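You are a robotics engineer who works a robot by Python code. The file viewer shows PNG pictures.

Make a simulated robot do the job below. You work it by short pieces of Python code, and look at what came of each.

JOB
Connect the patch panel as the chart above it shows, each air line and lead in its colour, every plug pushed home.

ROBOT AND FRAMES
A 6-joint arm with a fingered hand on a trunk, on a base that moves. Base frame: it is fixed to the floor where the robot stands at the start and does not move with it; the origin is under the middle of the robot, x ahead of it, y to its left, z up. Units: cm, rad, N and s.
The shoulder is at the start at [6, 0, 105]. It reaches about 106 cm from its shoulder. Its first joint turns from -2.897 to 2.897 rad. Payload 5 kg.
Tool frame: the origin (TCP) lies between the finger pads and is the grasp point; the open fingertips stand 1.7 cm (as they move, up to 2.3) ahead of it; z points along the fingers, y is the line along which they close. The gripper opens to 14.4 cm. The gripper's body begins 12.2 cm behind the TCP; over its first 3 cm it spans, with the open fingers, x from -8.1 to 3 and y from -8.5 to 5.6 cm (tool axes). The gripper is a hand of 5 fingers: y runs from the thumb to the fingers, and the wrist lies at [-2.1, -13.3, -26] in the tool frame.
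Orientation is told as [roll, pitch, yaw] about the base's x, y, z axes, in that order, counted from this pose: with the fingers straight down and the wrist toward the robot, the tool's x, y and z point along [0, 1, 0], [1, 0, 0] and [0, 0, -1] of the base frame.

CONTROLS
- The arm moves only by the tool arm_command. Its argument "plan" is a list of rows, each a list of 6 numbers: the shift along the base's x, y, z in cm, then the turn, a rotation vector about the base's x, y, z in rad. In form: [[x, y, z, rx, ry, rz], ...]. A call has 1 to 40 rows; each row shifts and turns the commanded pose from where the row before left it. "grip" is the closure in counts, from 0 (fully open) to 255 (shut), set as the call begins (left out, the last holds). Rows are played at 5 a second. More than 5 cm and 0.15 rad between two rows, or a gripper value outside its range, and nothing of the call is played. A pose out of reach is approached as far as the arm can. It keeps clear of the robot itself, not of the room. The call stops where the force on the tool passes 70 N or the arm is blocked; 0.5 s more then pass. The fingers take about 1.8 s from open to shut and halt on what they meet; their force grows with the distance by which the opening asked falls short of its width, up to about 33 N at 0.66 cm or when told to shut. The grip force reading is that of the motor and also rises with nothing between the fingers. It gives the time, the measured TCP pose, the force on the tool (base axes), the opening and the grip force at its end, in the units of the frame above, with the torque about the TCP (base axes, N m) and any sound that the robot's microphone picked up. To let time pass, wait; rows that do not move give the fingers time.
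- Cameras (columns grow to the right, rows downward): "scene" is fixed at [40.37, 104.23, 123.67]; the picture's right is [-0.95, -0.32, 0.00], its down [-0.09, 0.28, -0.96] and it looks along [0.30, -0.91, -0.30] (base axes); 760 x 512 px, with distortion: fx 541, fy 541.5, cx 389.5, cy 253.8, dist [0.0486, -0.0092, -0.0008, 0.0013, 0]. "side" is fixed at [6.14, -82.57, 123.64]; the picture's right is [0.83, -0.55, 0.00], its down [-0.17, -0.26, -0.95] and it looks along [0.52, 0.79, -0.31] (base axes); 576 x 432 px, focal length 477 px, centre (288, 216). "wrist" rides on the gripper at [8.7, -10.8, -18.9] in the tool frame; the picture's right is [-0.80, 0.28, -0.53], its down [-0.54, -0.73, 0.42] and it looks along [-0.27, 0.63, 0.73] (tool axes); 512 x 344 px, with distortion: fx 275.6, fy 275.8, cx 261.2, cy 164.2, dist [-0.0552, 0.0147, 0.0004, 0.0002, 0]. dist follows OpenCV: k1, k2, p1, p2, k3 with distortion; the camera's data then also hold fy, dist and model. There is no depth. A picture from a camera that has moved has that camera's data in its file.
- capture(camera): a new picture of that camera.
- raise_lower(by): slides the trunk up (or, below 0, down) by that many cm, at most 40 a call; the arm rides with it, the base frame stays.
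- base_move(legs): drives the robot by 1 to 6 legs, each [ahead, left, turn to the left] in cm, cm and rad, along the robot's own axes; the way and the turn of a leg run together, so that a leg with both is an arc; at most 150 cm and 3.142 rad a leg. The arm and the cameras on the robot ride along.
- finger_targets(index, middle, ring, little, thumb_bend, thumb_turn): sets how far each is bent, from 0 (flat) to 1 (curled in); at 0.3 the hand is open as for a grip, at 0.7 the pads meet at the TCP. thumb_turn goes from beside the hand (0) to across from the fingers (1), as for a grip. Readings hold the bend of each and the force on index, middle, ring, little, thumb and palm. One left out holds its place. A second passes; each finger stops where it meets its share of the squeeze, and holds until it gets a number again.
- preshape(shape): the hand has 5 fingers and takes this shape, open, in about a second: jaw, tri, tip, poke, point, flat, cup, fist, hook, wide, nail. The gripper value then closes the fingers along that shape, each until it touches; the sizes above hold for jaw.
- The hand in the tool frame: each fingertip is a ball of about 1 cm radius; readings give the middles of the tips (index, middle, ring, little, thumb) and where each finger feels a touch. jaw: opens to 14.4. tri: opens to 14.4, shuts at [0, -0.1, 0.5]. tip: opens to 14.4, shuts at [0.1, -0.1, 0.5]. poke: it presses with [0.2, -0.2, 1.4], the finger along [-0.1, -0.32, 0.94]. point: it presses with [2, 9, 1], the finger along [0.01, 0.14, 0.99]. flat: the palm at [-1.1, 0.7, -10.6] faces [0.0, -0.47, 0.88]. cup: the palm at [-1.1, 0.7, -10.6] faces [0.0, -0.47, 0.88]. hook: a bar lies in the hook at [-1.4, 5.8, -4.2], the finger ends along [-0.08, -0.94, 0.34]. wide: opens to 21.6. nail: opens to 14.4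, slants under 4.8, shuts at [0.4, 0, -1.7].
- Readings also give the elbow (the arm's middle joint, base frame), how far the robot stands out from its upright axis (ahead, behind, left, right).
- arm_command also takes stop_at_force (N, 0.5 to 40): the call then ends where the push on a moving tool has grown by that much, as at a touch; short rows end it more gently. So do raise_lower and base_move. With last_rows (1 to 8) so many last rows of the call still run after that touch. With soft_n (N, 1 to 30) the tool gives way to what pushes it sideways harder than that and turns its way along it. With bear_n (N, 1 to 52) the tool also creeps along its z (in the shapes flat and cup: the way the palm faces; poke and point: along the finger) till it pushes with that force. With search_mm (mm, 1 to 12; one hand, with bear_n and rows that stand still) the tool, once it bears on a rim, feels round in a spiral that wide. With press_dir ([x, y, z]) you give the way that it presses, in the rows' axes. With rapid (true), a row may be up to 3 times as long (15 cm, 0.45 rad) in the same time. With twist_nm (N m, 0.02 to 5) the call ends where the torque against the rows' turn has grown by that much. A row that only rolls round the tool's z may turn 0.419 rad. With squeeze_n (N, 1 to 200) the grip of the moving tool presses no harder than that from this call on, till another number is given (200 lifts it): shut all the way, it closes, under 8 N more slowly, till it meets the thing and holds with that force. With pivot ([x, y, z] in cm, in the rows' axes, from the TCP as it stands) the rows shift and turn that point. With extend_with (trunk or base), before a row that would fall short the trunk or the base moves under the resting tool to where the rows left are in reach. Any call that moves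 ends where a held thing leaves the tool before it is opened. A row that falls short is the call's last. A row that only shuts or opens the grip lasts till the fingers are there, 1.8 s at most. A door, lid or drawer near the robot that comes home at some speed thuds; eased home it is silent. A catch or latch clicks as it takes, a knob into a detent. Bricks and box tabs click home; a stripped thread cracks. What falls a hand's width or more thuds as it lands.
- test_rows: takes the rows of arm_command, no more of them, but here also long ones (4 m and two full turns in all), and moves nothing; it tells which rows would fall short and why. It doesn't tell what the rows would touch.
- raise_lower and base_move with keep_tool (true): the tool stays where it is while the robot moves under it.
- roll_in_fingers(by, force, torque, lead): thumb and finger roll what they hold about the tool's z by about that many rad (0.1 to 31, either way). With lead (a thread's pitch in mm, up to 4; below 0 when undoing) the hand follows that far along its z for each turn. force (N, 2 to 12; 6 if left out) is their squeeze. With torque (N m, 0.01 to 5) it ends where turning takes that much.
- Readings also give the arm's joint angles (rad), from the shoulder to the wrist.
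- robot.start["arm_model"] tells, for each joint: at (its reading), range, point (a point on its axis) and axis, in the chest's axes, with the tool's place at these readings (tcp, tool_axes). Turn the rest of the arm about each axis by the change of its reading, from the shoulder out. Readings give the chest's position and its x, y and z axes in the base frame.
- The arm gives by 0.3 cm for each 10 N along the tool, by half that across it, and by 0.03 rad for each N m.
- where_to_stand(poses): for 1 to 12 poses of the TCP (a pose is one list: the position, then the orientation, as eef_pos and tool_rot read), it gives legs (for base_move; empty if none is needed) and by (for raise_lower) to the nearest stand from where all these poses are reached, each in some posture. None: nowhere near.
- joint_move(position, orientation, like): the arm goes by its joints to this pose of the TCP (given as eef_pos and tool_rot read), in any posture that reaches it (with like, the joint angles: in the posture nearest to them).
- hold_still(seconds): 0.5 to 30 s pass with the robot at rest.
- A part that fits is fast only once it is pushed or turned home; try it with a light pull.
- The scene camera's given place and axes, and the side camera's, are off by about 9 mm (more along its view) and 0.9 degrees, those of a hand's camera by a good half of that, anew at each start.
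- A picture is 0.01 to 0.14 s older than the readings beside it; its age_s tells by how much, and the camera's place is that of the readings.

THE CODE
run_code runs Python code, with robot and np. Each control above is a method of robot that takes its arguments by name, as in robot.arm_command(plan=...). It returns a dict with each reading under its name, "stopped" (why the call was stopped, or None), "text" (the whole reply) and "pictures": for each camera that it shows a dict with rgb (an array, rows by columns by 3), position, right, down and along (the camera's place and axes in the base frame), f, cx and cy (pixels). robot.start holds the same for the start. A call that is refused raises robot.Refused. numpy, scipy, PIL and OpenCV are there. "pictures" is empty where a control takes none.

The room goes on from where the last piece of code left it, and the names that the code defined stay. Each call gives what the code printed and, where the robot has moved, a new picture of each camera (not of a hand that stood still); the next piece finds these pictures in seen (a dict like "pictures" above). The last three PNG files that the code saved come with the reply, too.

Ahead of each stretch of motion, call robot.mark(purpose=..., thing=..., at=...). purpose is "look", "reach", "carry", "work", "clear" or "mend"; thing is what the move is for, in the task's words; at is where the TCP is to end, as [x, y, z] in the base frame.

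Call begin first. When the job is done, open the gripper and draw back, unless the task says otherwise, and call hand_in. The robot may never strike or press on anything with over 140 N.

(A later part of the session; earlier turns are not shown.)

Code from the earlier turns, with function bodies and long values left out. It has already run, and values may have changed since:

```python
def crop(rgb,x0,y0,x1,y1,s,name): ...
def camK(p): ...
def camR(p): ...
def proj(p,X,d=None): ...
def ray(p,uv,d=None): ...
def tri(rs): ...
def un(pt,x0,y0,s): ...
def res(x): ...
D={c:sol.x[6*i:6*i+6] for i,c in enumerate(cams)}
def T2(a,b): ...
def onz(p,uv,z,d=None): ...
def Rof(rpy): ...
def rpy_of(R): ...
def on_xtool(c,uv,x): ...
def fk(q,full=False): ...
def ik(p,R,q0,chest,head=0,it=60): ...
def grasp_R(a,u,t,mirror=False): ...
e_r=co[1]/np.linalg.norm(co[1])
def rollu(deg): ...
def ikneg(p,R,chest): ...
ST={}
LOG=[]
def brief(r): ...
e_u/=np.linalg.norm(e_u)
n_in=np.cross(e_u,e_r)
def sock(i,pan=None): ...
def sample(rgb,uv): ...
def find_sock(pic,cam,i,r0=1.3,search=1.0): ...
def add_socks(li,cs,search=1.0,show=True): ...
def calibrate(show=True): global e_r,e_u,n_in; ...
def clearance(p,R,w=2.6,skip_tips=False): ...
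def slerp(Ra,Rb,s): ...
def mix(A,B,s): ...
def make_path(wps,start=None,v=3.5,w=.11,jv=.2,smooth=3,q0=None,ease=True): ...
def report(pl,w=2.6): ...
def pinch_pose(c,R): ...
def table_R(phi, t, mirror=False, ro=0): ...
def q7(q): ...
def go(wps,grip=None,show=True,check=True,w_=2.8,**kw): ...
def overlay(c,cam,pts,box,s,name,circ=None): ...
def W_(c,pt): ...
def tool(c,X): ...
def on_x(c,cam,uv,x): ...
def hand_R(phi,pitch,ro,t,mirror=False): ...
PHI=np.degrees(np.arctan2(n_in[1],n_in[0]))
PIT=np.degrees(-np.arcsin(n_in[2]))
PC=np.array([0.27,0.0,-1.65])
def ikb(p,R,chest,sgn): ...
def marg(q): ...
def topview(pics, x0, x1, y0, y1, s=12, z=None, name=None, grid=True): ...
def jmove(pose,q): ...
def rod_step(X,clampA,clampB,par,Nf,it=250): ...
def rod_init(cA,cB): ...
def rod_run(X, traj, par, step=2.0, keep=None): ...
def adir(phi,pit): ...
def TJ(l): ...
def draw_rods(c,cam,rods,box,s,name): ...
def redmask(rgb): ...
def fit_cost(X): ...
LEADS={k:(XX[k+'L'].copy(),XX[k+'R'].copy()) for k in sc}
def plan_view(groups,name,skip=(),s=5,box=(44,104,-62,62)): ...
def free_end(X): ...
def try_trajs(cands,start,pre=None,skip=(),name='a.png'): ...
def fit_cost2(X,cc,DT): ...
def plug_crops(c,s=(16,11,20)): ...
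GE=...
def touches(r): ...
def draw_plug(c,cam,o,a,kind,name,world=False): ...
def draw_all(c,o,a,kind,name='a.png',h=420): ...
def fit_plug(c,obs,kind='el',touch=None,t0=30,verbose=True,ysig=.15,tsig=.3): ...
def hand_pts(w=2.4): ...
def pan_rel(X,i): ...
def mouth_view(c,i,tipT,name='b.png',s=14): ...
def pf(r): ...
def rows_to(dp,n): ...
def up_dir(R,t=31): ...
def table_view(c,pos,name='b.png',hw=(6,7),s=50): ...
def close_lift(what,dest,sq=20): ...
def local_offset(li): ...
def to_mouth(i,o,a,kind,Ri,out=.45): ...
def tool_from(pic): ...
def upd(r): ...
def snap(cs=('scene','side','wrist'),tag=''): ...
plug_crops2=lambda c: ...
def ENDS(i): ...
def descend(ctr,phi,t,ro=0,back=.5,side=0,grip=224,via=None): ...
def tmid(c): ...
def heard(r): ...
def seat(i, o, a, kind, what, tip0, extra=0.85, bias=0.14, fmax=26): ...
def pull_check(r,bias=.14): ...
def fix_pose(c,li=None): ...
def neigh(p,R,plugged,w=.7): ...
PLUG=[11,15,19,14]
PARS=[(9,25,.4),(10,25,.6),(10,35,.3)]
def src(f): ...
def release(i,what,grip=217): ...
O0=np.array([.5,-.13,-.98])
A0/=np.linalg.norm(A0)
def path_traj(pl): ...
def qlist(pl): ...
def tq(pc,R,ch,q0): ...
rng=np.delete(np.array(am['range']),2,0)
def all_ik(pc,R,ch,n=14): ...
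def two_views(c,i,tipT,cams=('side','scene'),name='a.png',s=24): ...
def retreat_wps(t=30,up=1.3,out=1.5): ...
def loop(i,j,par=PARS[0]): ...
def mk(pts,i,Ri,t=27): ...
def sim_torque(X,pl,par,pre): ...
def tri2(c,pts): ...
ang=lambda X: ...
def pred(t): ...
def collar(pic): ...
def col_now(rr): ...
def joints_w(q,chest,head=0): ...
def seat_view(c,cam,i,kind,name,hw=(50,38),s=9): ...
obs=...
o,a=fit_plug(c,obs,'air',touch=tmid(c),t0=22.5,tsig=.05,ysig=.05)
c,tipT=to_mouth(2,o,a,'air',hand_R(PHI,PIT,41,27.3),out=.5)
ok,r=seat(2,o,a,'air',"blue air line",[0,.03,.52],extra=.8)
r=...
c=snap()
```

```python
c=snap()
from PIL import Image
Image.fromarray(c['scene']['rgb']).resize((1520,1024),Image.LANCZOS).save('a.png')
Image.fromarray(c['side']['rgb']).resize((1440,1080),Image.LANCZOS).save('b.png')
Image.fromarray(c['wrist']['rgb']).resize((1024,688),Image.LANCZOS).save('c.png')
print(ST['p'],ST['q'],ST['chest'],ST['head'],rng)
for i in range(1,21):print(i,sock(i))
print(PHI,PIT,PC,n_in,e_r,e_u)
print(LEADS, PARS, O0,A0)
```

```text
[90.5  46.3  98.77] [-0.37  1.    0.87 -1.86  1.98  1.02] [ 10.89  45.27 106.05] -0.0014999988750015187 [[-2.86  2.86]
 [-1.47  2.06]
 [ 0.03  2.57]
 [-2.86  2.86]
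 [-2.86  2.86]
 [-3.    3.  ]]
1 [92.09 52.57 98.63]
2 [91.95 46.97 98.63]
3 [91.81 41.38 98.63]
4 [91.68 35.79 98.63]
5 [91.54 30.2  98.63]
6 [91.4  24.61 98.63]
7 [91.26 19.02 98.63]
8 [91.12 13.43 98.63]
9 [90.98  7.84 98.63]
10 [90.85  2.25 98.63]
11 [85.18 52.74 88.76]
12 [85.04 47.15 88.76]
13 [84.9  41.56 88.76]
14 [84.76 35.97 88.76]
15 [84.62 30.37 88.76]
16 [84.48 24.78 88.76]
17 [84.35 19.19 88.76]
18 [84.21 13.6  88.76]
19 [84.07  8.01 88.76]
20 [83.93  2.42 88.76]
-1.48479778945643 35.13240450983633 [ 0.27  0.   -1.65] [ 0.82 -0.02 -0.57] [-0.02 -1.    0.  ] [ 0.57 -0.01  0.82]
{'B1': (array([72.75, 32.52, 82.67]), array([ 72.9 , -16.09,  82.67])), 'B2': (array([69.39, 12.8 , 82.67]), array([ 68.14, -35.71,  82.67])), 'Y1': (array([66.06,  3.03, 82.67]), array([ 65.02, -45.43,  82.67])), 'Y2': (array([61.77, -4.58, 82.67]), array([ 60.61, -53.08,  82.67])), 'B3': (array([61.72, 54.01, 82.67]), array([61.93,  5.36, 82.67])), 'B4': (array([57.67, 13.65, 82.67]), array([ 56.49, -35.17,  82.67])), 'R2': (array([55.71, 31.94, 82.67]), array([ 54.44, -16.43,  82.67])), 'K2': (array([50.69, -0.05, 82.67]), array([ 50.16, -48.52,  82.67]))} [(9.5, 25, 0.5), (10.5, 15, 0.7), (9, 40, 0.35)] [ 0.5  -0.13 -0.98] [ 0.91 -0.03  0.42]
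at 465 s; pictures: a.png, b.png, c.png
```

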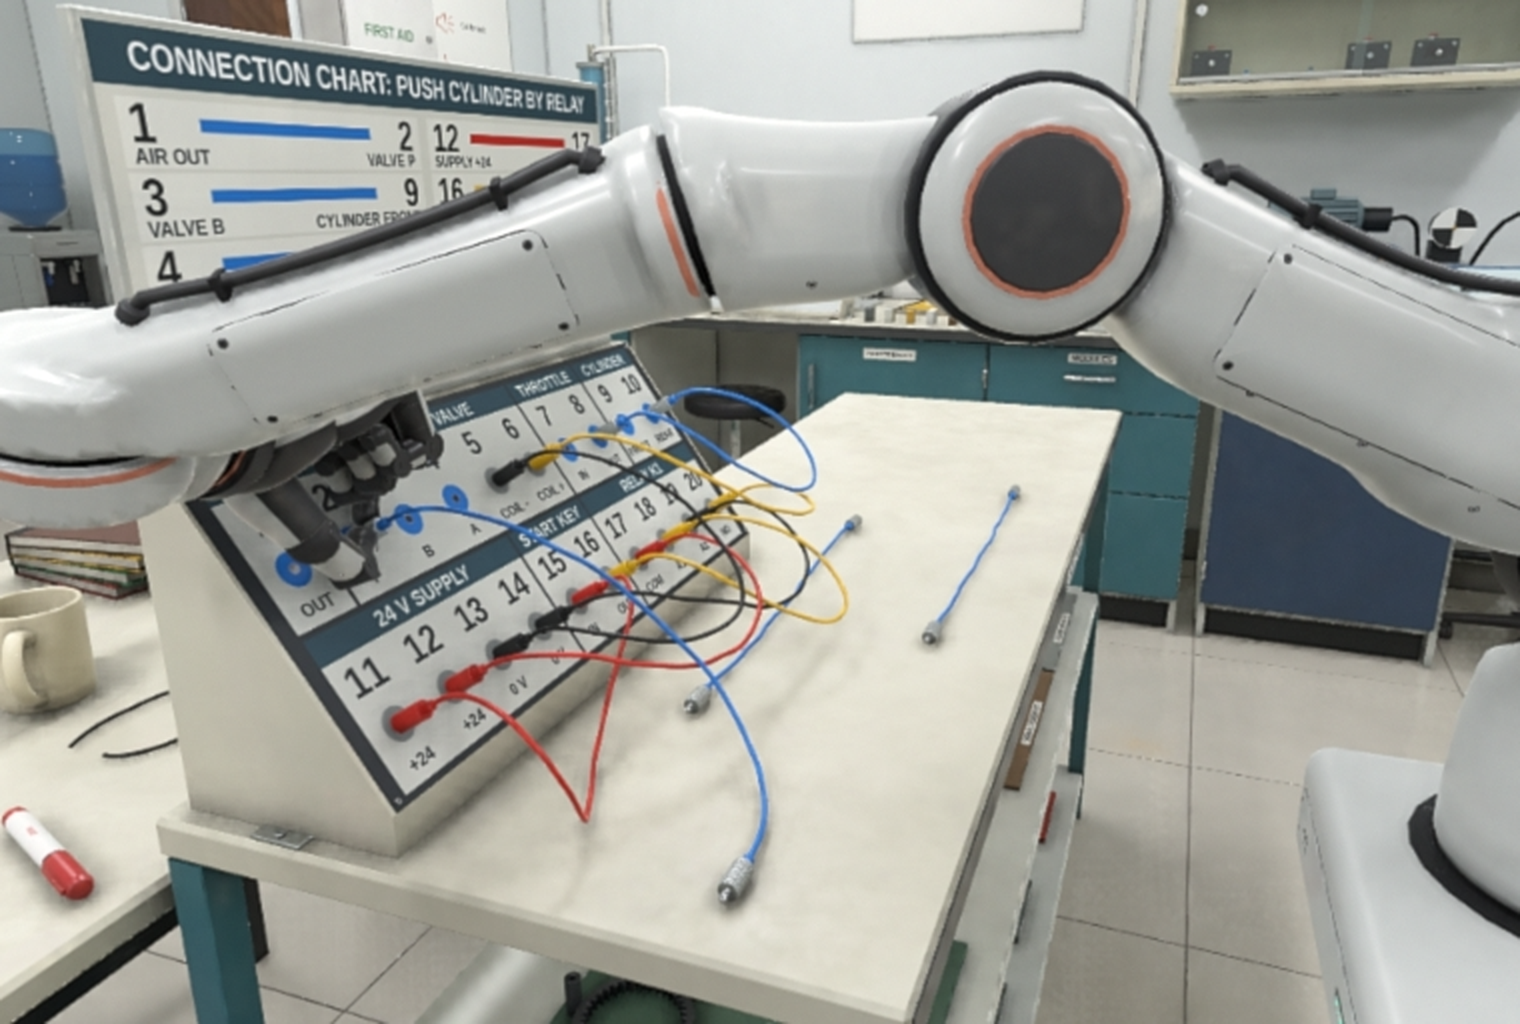

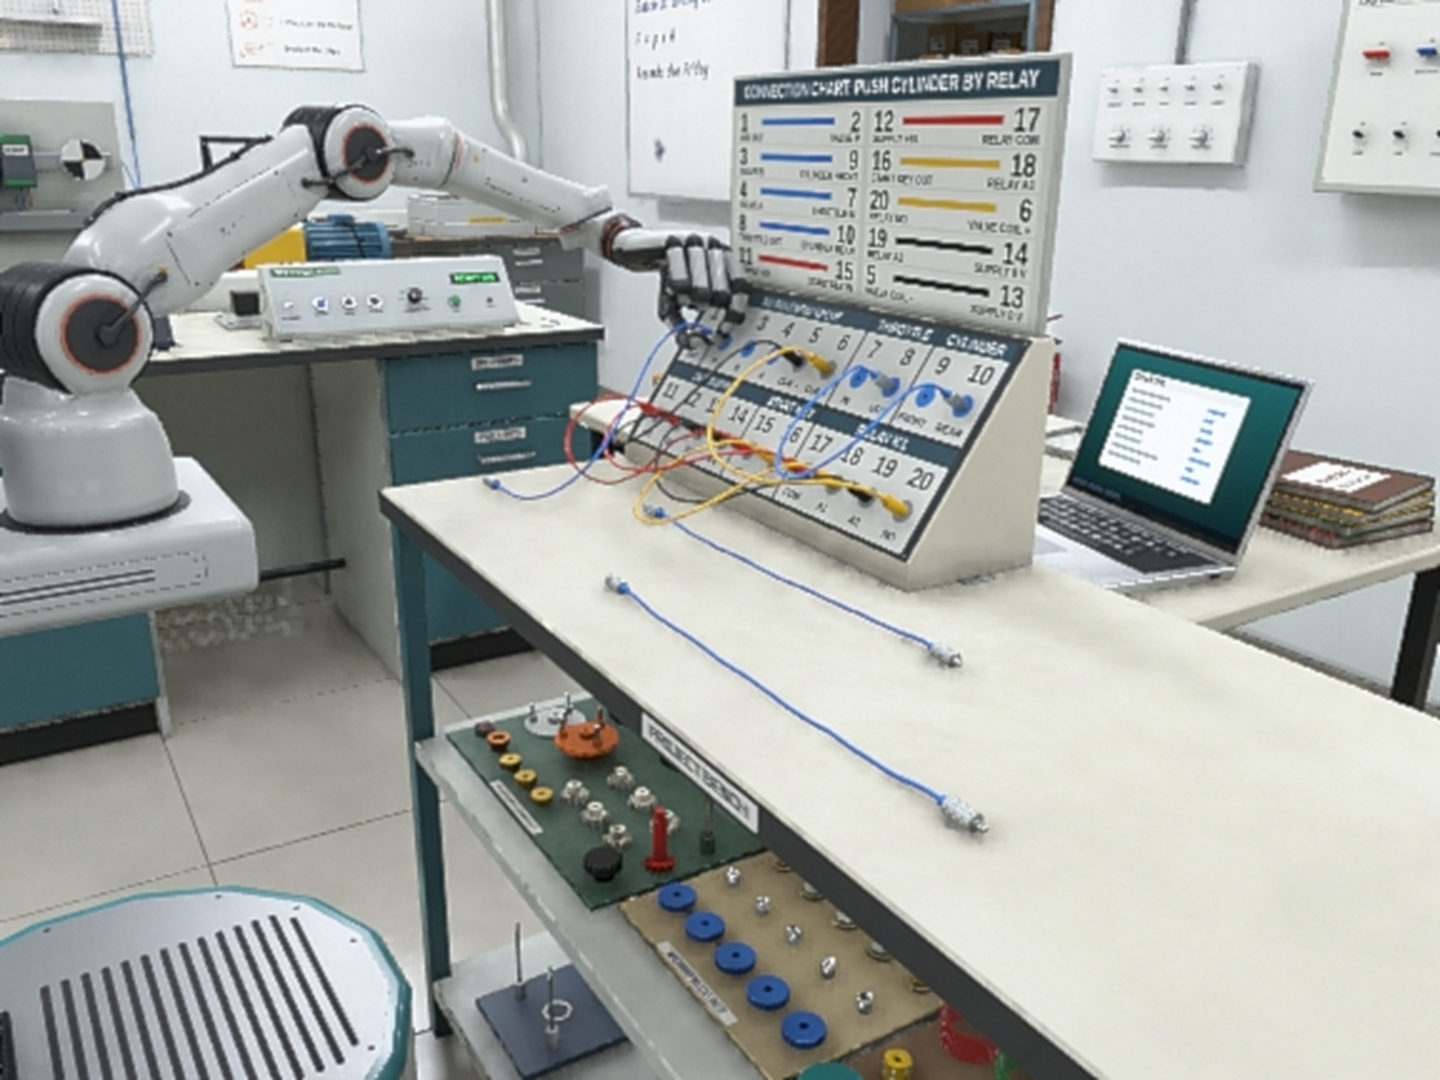

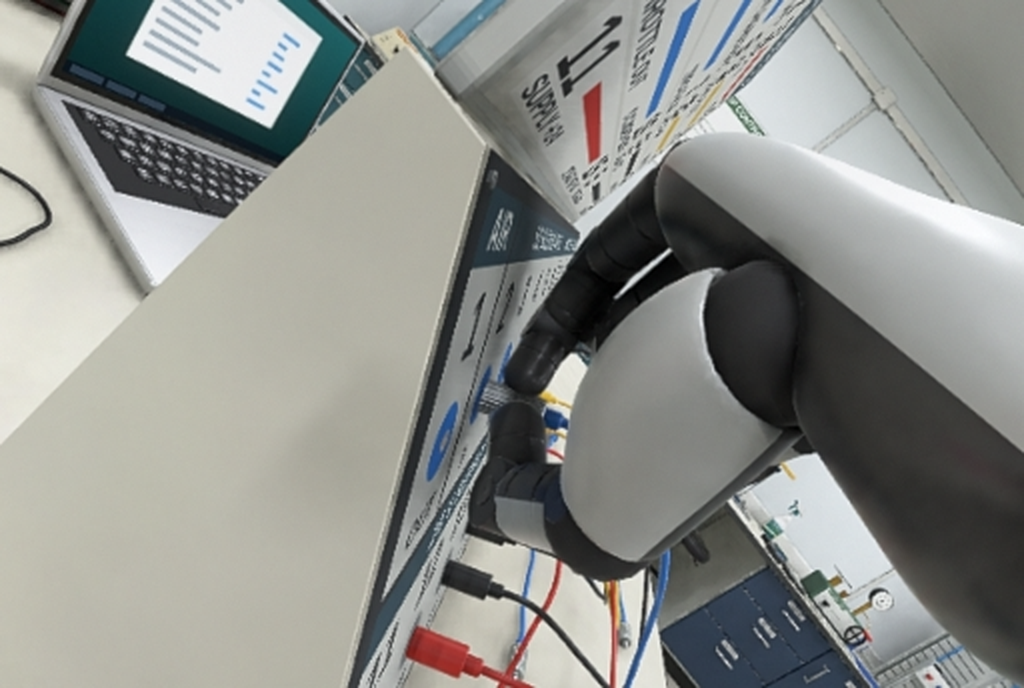

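```python
im=topview([(c['scene'],'scene')],54,70,46,60,s=50,z=82.7,name='a.png')
tgt=np.array([61.45,53.4,83.32])
for ro in (0,-3,-6):
  for t in (25,27):
    Rg=table_R(92,t,ro=ro)
    print(ro,t,[q for q in all_ik(tgt,Rg,ST['chest']) if q[4]>0])
Rg=table_R(92,26.5,ro=-3)
wps=retreat_wps(t=27.5,up=1.1,out=1.8)+[pinch_pose((76,50,106),hand_R(22,35,-5,28)),pinch_pose((68,52,101),hand_R(55,30,-20,30)),pinch_pose((63,53,94),hand_R(85,12,-12,29)),pinch_pose(tgt+[0,0,6],Rg),pinch_pose(tgt+[0,0,1.6],Rg)]
pl=make_path(wps);report(pl,2);qlist(pl)
```

```text
0 25 [array([ 0.15,  0.21,  2.5 ,  1.79,  0.57, -2.02])]
0 27 [array([ 0.17,  0.22,  2.49,  1.76,  0.62, -2.01])]
-3 25 [array([ 0.15,  0.21,  2.47,  1.66,  0.53, -1.84])]
-3 27 [array([ 0.17,  0.22,  2.46,  1.64,  0.58, -1.85])]
-6 25 [array([ 0.14,  0.21,  2.43,  1.51,  0.51, -1.66])]
-6 27 [array([ 0.16,  0.23,  2.43,  1.5 ,  0.55, -1.67])]
rows 27 ikerr 0.0001 clear(table,panel,chart) [1.81 0.59 2.54] 
 qmin [-0.41 -0.05  0.86 -1.88  0.46 -1.74] qmax [0.16 1.01 2.46 1.56 2.04 1.06] end [ 0.16  0.17  2.46  1.56  0.56 -1.74]
[ 90.79  47.34 100.04] [-0.37  1.01  0.86 -1.86  1.98  1.01]
[ 89.84  48.1  101.75] [-0.38  0.97  0.89 -1.87  2.    1.  ]
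[ 88.21  49.39 104.51] [-0.39  0.94  0.91 -1.88  2.02  0.98]
[ 85.8   49.86 105.55] [-0.41  0.88  0.96 -1.85  2.04  0.96]
[ 83.7   49.99 105.87] [-0.4   0.83  1.01 -1.79  2.02  0.98]
[ 81.71  50.02 105.97] [-0.4   0.74  1.08 -1.68  1.98  1.  ]
[ 79.68  50.05 105.91] [-0.38  0.67  1.15 -1.58  1.93  1.02]
[ 77.51  50.16 105.62] [-0.37  0.61  1.2  -1.49  1.89  1.04]
[ 75.3   50.39 105.05] [-0.34  0.53  1.28 -1.36  1.83  1.05]
[ 73.19  50.73 104.18] [-0.32  0.46  1.36 -1.25  1.76  1.06]
[ 71.35  51.15 103.1 ] [-0.3   0.41  1.42 -1.17  1.7   1.06]
[ 69.77  51.54 101.96] [-0.28  0.33  1.52 -1.05  1.6   1.04]
[ 68.41  51.87 100.8 ] [-0.25  0.25  1.64 -0.93  1.47  1.  ]
[67.22 52.15 99.63] [-0.24  0.22  1.69 -0.88  1.41  0.97]
[66.21 52.37 98.46] [-0.23  0.17  1.77 -0.8   1.31  0.92]
[65.34 52.55 97.3 ] [-0.21  0.12  1.84 -0.73  1.21  0.87]
[64.54 52.71 96.12] [-0.2   0.09  1.9  -0.67  1.13  0.83]
[63.91 52.84 95.14] [-0.18  0.05  1.98 -0.58  1.01  0.75]
[63.43 52.93 94.32] [-0.15  0.01  2.05 -0.48  0.89  0.66]
[63.04 53.02 93.59] [-0.12 -0.01  2.11 -0.38  0.79  0.56]
[62.71 53.09 92.91] [-0.09 -0.04  2.18 -0.23  0.68  0.4 ]
[62.43 53.15 92.24] [-0.05 -0.05  2.24 -0.04  0.58  0.19]
[62.18 53.21 91.56] [-0.02 -0.05  2.27  0.11  0.53  0.02]
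[61.96 53.27 90.8 ] [ 0.03 -0.05  2.33  0.45  0.47 -0.37]
[61.73 53.33 89.85] [ 0.07 -0.03  2.38  0.77  0.46 -0.75]
[61.53 53.38 88.53] [ 0.11 -0.    2.41  1.03  0.48 -1.07]
[61.45 53.4  86.12] [ 0.15  0.07  2.45  1.34  0.54 -1.48]
[61.45 53.4  84.92] [ 0.16  0.17  2.46  1.56  0.56 -1.74]
at 465 s; pictures: a.png
```

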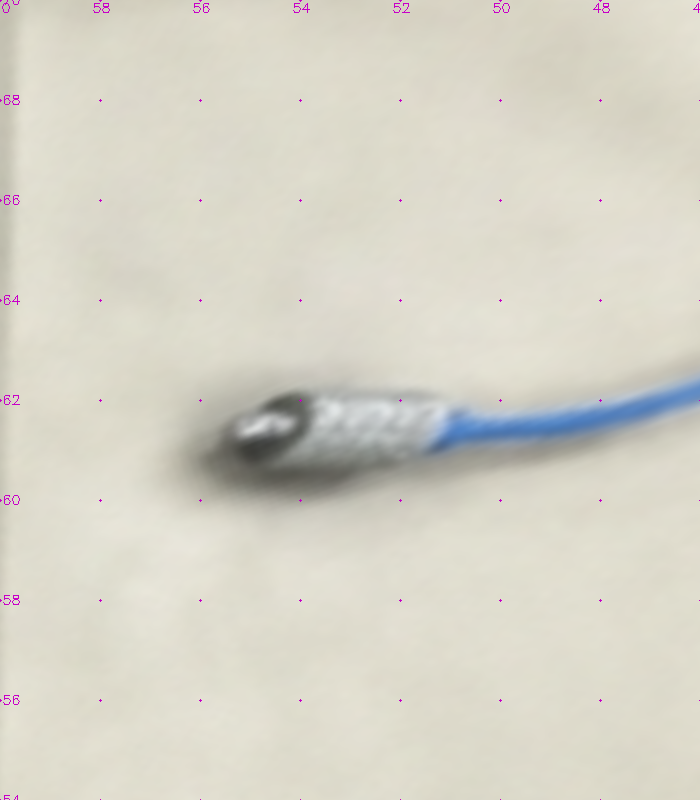

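```python
release(2,"blue air line plug in socket 2",221)
robot.mark(purpose="reach",thing="blue air line, free plug",at=[float(x) for x in pinch_pose(tgt,Rg)[0]])
wps=retreat_wps(t=27.5,up=1.1,out=1.8)+[pinch_pose((76,50.5,106),hand_R(22,35,-5,28)),pinch_pose((68,52.5,101),hand_R(55,30,-20,30)),pinch_pose((63,53.3,94),hand_R(85,12,-12,29)),pinch_pose(tgt+[0,0,6],Rg),pinch_pose(tgt+[0,0,1.6],Rg)]
r=go(wps,w_=2)
c=snap();table_view(c,tgt)
Image.fromarray(c['scene']['rgb']).resize((1520,1024),Image.LANCZOS).save('a.png')
```

```text
open 2.03 [0.0, 0.0, 0.0, 0.0, 0.0, 0.0] [-0.3, -0.5, 0.2]
rows 27 ikerr 0.0001 clear(table,panel,chart) [1.81 0.62 2.58] 
 qmin [-0.41 -0.05  0.87 -1.88  0.45 -1.74] qmax [0.16 1.01 2.46 1.56 2.04 1.06] end [ 0.16  0.17  2.46  1.56  0.56 -1.74]
test: every row is in reach
fingertips at the last pose, as now bent (base frame): [[63.4, 53.6, 84.7], [61.0, 49.7, 88.9], [60.7, 47.1, 88.9], [60.7, 45.2, 89.0], [59.1, 53.2, 85.1]]
t 472.8 p [61.32, 54.0, 83.42] rot [0.461, 0.053, 0.032] F [0.1, -0.9, -0.6] w 2.04 ff [0.1, 0.1, 0.0, 0.0, 0.0, 0.1] stop None
   > joints allow a turn about the tool's z of: [0.175, -1.571]
   miss [-0.23 -0.09  0.05] [-0.08  0.1  -0.18] q [ 0.15  0.17  2.46  1.56  0.55 -1.74]
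at 473 s; pictures: scene, wrist, side, b.png, a.png
```

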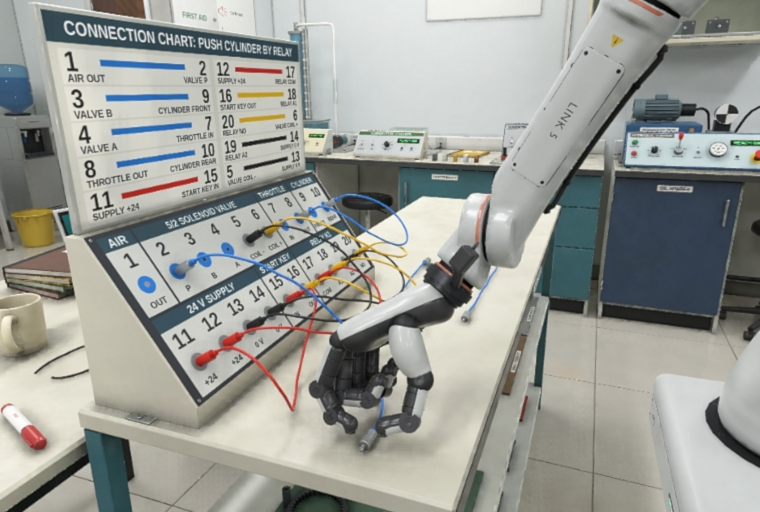

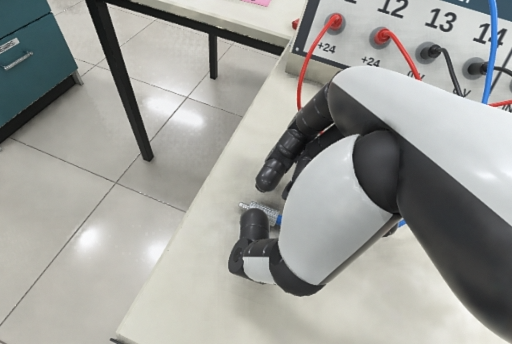

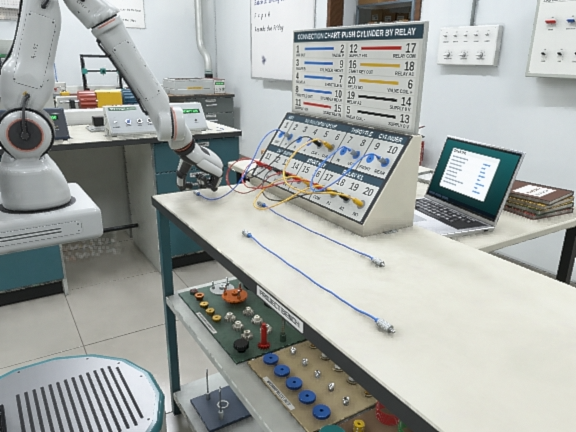

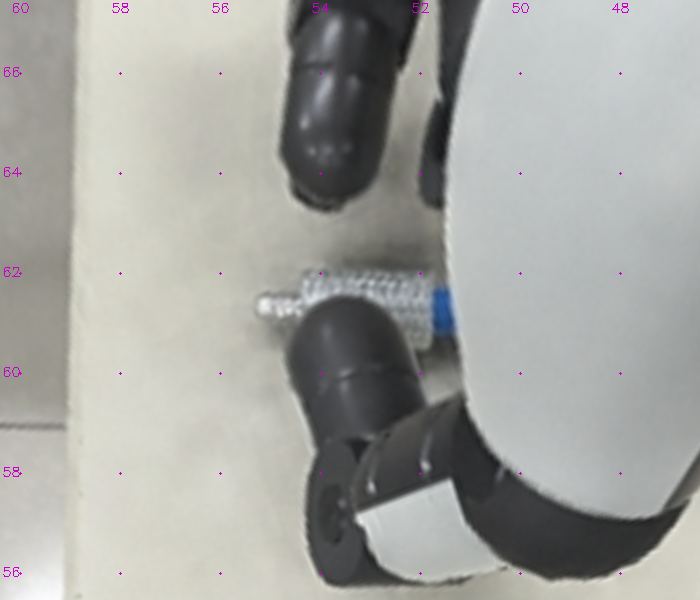

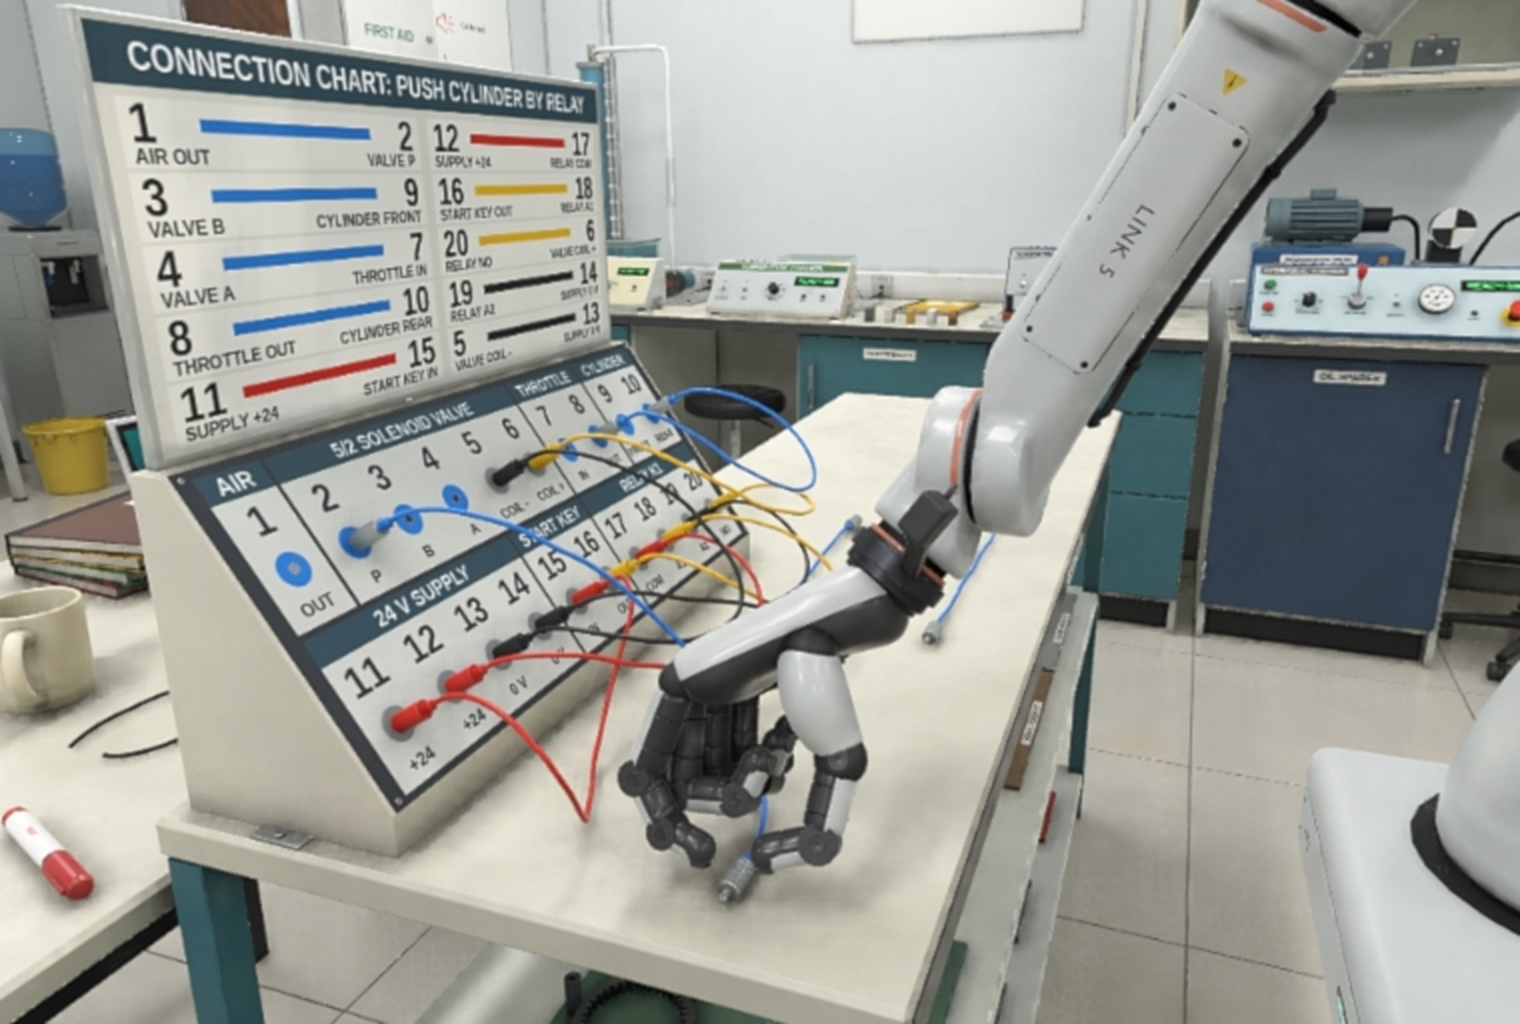

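```python
r=descend([61.29,53.08],89,26.5,ro=-3,back=.55,grip=None)
if W_(ST,PC)[2]<83.38 and not r['stopped']:
    print(close_lift("blue air line to socket 1",sock(1)))
c=snap();plug_crops(c)
```

```text
down [ 0.03  0.04 -0.09] [0.4, 0.8, 0.2] [0.0, 0.0, 0.0, 0.0, 0.1, 0.0] None
bear [61.21 52.64 83.12] [1.8, 0.6, 4.4] [3.7, 0.0, 0.0, 0.1, 0.1, 0.0] [[-0.36, 2.41, -0.84], None, None, None, None]
shut 0.79 [5.0, 0.1, 0.0, 0.1, 3.6, 0.0] [[0.04, 0.95, -1.19], None, None, None, [0.3, -0.7, -1.5]] [61.15 52.62 83.06]
lift 0.71 [6.5, 0.1, 0.0, 0.0, 6.5, 0.0] [[0.25, 0.43, -1.28], None, None, None, [0.32, -0.77, -1.29]] None
True
{'scene': (338, 402, 16), 'wrist': (204, 164, 11), 'side': (175, 170, 20)}
at 479 s; pictures: scene, wrist, side, a.png, b.png, c.png
```

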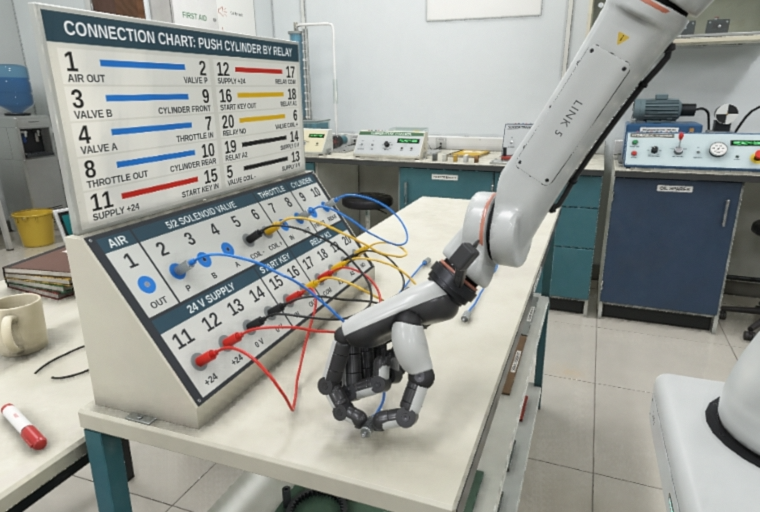

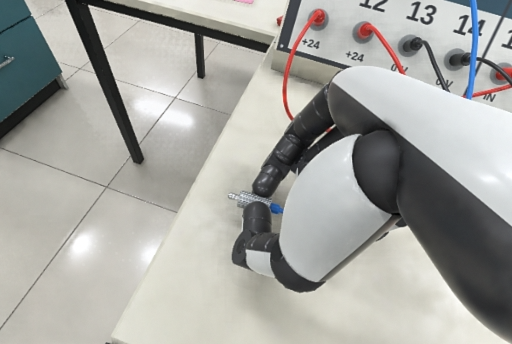

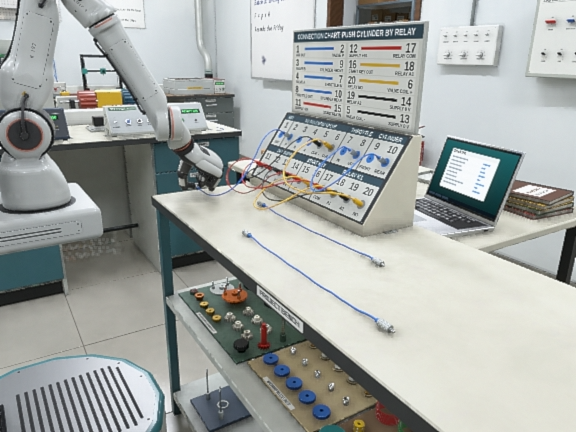

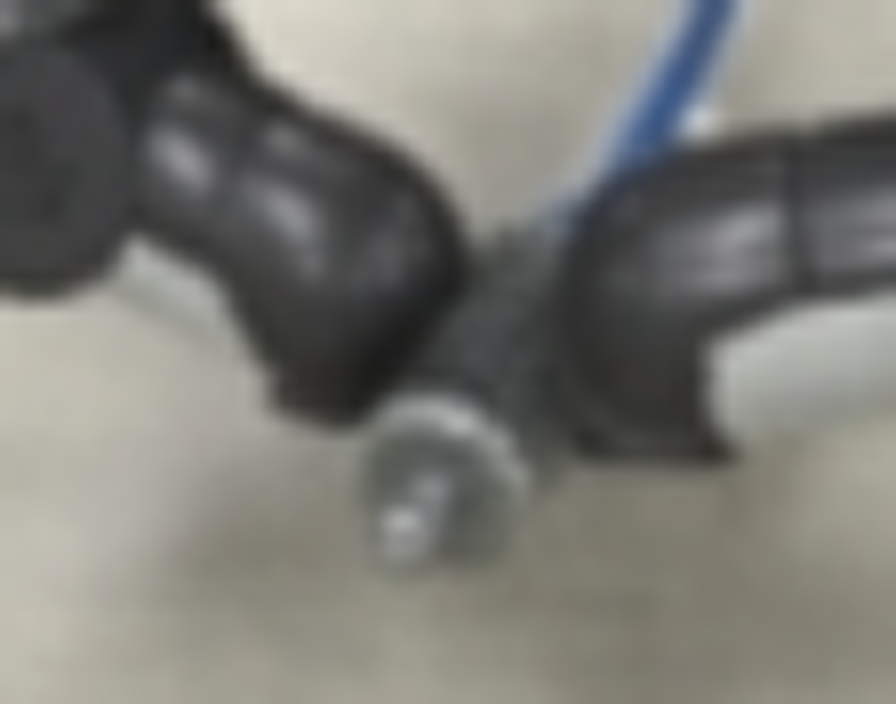

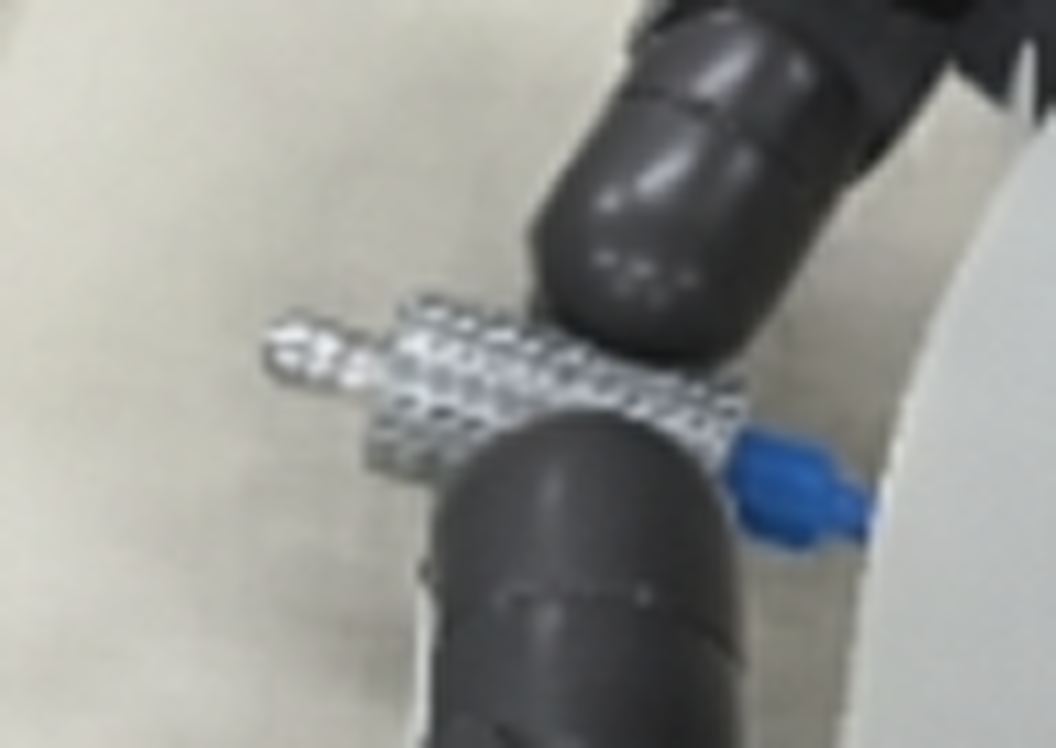

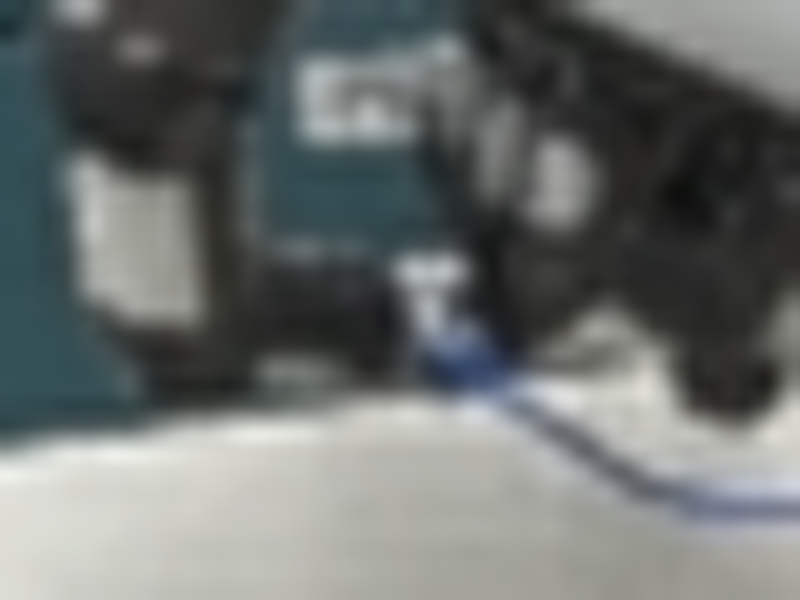

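```python
Ri=hand_R(PHI,PIT,41,27.5)
wps=mk([((62,53,92),(85,10,-12)),((67,54,101),(55,28,-20)),((74.5,54,107),(22,33,2)),((82,52.6,108),(-1,33,38))],1,Ri,t=28)
pl=make_path(wps,v=3.3);report(pl,1);qlist(pl)
```

```text
rows 27 ikerr 0.0001 clear(table,panel,chart) [2.06 4.02 5.74] 
 qmin [-0.47 -0.04  0.89 -1.89  0.39 -1.71] qmax [0.16 0.97 2.47 1.59 2.09 1.15] end [-0.45  0.97  0.89 -1.89  2.09  0.97]
[61.37 52.58 85.15] [ 0.16  0.15  2.47  1.59  0.53 -1.71]
[61.44 52.63 85.86] [ 0.12  0.07  2.44  1.3   0.43 -1.31]
[61.53 52.69 86.89] [ 0.07  0.01  2.4   0.87  0.39 -0.79]
[61.61 52.75 87.82] [ 0.01 -0.03  2.34  0.39  0.43 -0.25]
[61.72 52.8  88.66] [-0.03 -0.04  2.3   0.12  0.49  0.05]
[61.82 52.86 89.48] [-0.06 -0.04  2.26 -0.05  0.55  0.24]
[61.98 52.91 90.26] [-0.11 -0.03  2.19 -0.25  0.66  0.46]
[62.16 52.98 91.05] [-0.14 -0.02  2.14 -0.37  0.77  0.59]
[62.39 53.04 91.86] [-0.18  0.    2.08 -0.47  0.87  0.69]
[62.7  53.12 92.72] [-0.21  0.04  2.   -0.59  1.    0.79]
[63.09 53.22 93.7 ] [-0.24  0.07  1.94 -0.66  1.09  0.85]
[63.63 53.34 94.87] [-0.26  0.09  1.88 -0.73  1.18  0.9 ]
[64.38 53.5  96.31] [-0.29  0.13  1.81 -0.81  1.29  0.97]
[65.24 53.65 97.78] [-0.31  0.17  1.76 -0.88  1.36  1.01]
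[66.23 53.78 99.26] [-0.33  0.2   1.71 -0.94  1.43  1.05]
[ 67.38  53.88 100.73] [-0.35  0.24  1.65 -1.03  1.51  1.09]
[ 68.69  53.95 102.17] [-0.37  0.28  1.6  -1.1   1.57  1.12]
[ 70.15  53.99 103.54] [-0.39  0.31  1.55 -1.16  1.64  1.14]
[ 71.75  53.98 104.78] [-0.41  0.37  1.48 -1.26  1.72  1.15]
[ 73.4   53.91 105.84] [-0.42  0.41  1.44 -1.33  1.77  1.15]
[ 75.08  53.77 106.68] [-0.43  0.45  1.39 -1.41  1.83  1.15]
[ 76.73  53.57 107.25] [-0.45  0.51  1.34 -1.51  1.9   1.13]
[ 78.29  53.31 107.56] [-0.46  0.56  1.3  -1.6   1.95  1.12]
[ 79.98  53.03 107.57] [-0.47  0.62  1.24 -1.7   2.01  1.1 ]
[ 82.18  52.75 106.94] [-0.47  0.7   1.17 -1.79  2.06  1.07]
[ 84.73  52.65 104.94] [-0.47  0.77  1.11 -1.84  2.08  1.04]
[ 86.96  52.66 102.58] [-0.46  0.85  1.02 -1.87  2.09  1.02]
[ 87.83  52.67 101.62] [-0.45  0.97  0.89 -1.89  2.09  0.97]
at 479 s; pictures: none, as the robot has not moved
```

```python
wps=mk([((61.6,52.8,89),(89,0,-3)),((63,53.3,94),(83,12,-12)),((67.5,54,101),(55,28,-20)),((74.5,54,107),(22,33,2)),((82,52.6,108),(-1,33,38))],1,Ri,t=27.5)
r=go(wps,v=3.3,w_=1)
c=snap();add_socks(len(LOG)-1,['wrist']);fix_pose(c);plug_crops(c);print(c['touch'])
```

```text
rows 27 ikerr 0.0001 clear(table,panel,chart) [2.06 4.02 5.74] 
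 qmin [-0.47 -0.05  0.89 -1.89  0.42 -1.71] qmax [0.17 0.97 2.47 1.59 2.09 1.14] end [-0.45  0.97  0.89 -1.89  2.09  0.97]
test: every row is in reach
fingertips at the last pose, as now bent (base frame): [[88.4, 51.8, 102.0], [86.4, 56.4, 107.1], [84.1, 56.5, 108.2], [82.5, 56.6, 109.1], [87.3, 54.0, 100.8]]
t 485.5 p [87.53, 51.64, 100.26] rot [-0.276, -0.568, -1.12] F [0.4, -0.1, 1.2] w 0.53 ff [7.3, 0.0, 0.0, 0.1, 7.1, 0.1] stop None
   > touch: [[0.32, 0.53, -1.04], -, -, -, [0.23, -0.7, -1.29]]
   > joints allow a turn about the tool's z of: [0.349, -2.618]
   miss [ 0.04  0.19 -0.37] [-0.22  0.12  0.59] q [-0.45  0.96  0.92 -1.89  2.07  0.99]
109 wrist 1:(-0.65,0.07,r1.23)
no fix
{'scene': (139, 250, 16), 'wrist': (204, 164, 11), 'side': (250, 113, 20)}
[[0.32, 0.53, -1.04], None, None, None, [0.23, -0.7, -1.29]]
at 486 s; pictures: scene, wrist, side, a.png, b.png, c.png
```

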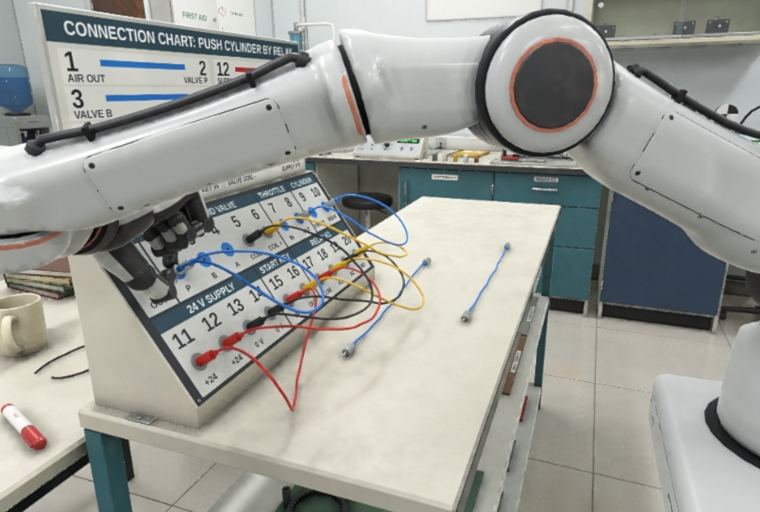

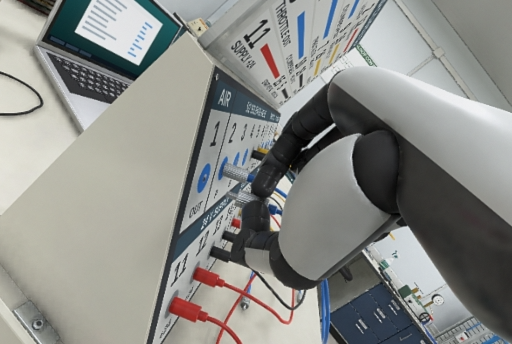

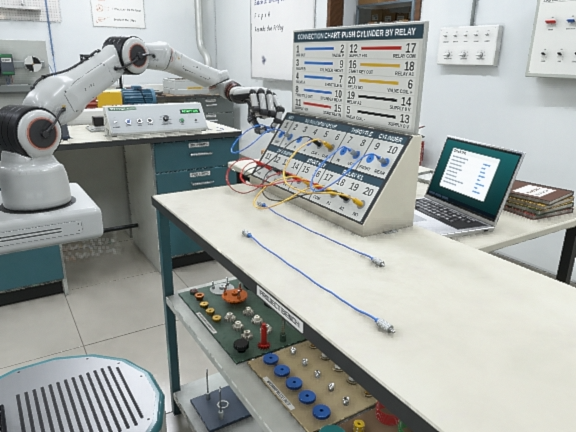

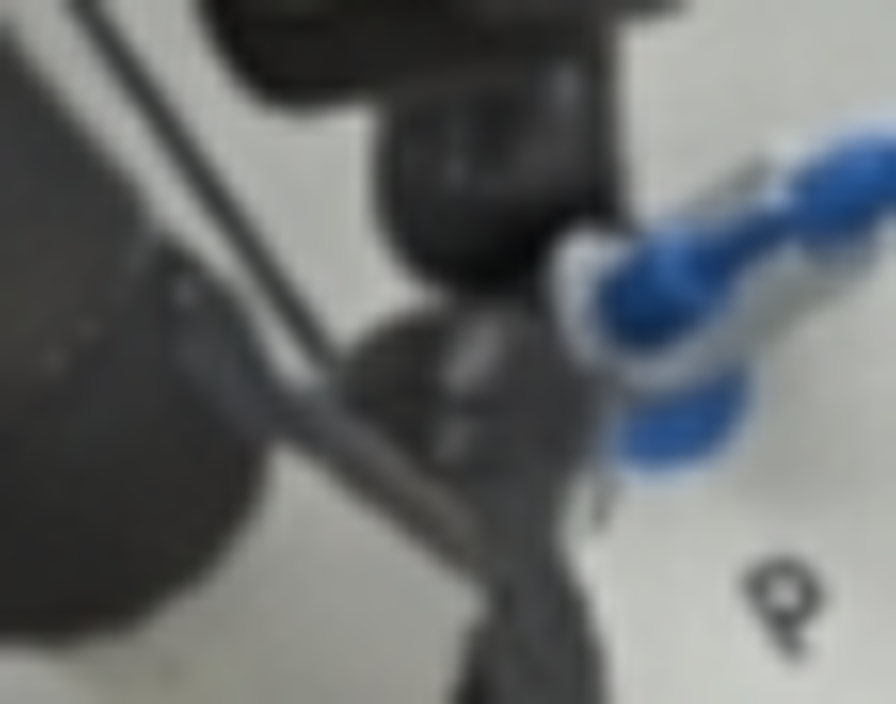

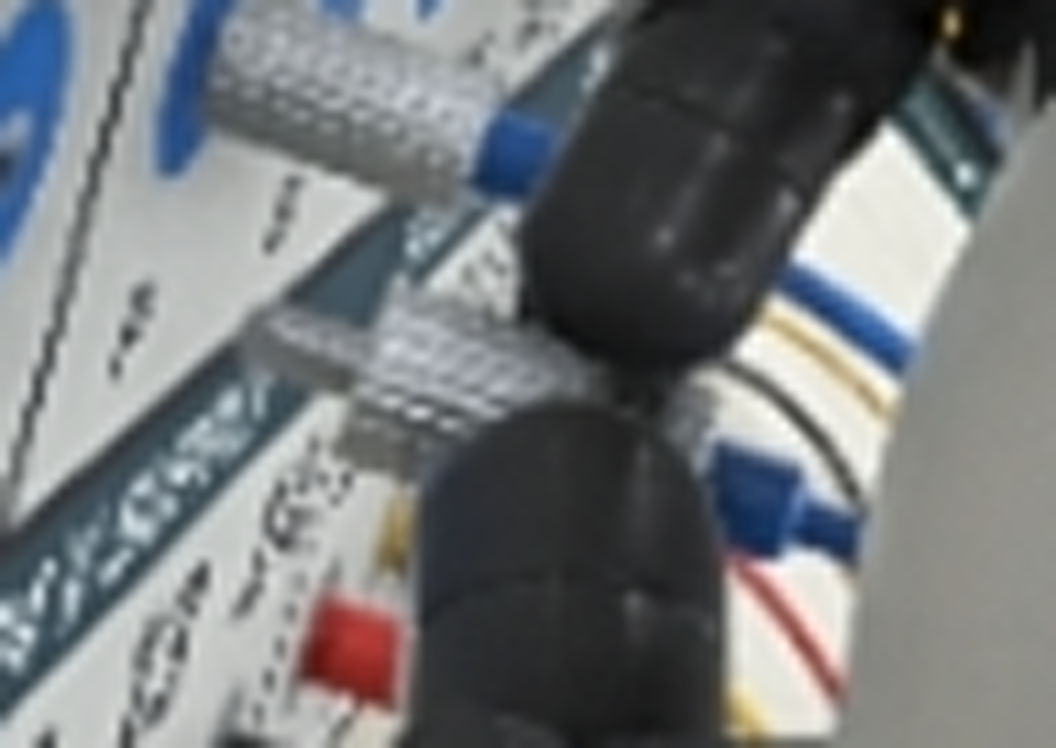

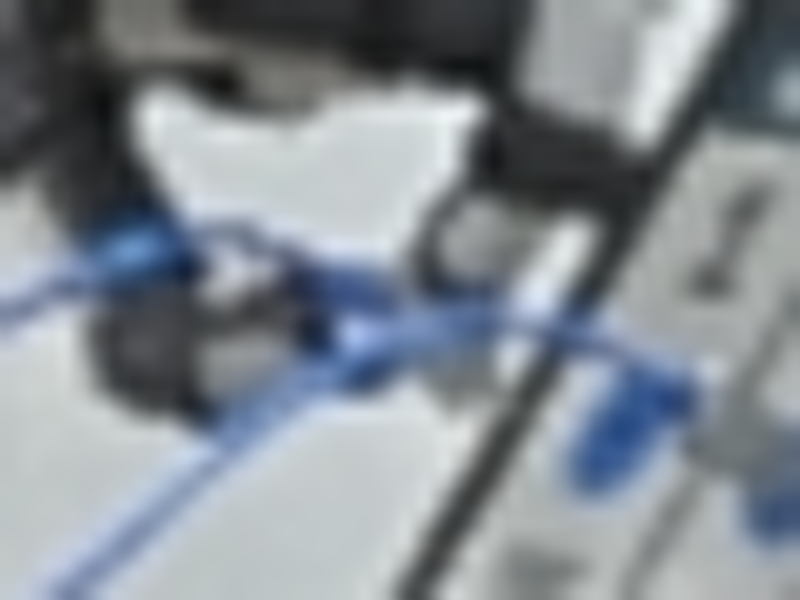

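```python
c=snap();add_socks(len(LOG)-1,['wrist']);plug_crops(c)
obs=[('wrist','tip',(252,330),6),('wrist','front',(370,378),8),('wrist','rear',(708,483),8),('wrist','rel',(796,515),6),('wrist','r',(440,303),7),('wrist','r',(365,468),7),('wrist','r',(712,392),9),('scene','rear',(605,293),16),('scene','rel',(680,275),16)]
o,a=fit_plug(c,obs,'air',touch=tmid(c),t0=22,tsig=.05,ysig=.05);draw_all(c,o,a,'air')
u=proj(c['wrist'],sock(1),D['wrist'])[0]
overlay(c,'wrist',[sock(i) for i in (1,2,3,4,11,12,13)],(150,110,290,330),5,'c.png')
print(c['p'],pan_rel(W_(c,o+a*GE['air']['tip']),1))
```

```text
110 wrist 1:(-0.66,0.06,r1.23)
{'scene': (139, 250, 16), 'wrist': (204, 164, 11), 'side': (250, 113, 20)}
centre [ 0.68 -0.09 -0.74] t 22.2 yaw -0.3 tip [ 2.73 -0.1   0.1 ] sd [0.26 0.08 0.2  2.79 2.7 ] cost 0.1
[87.57 51.79 99.95] [ 0.01 -0.7   1.98]
at 486 s; pictures: b.png, a.png, c.png
```

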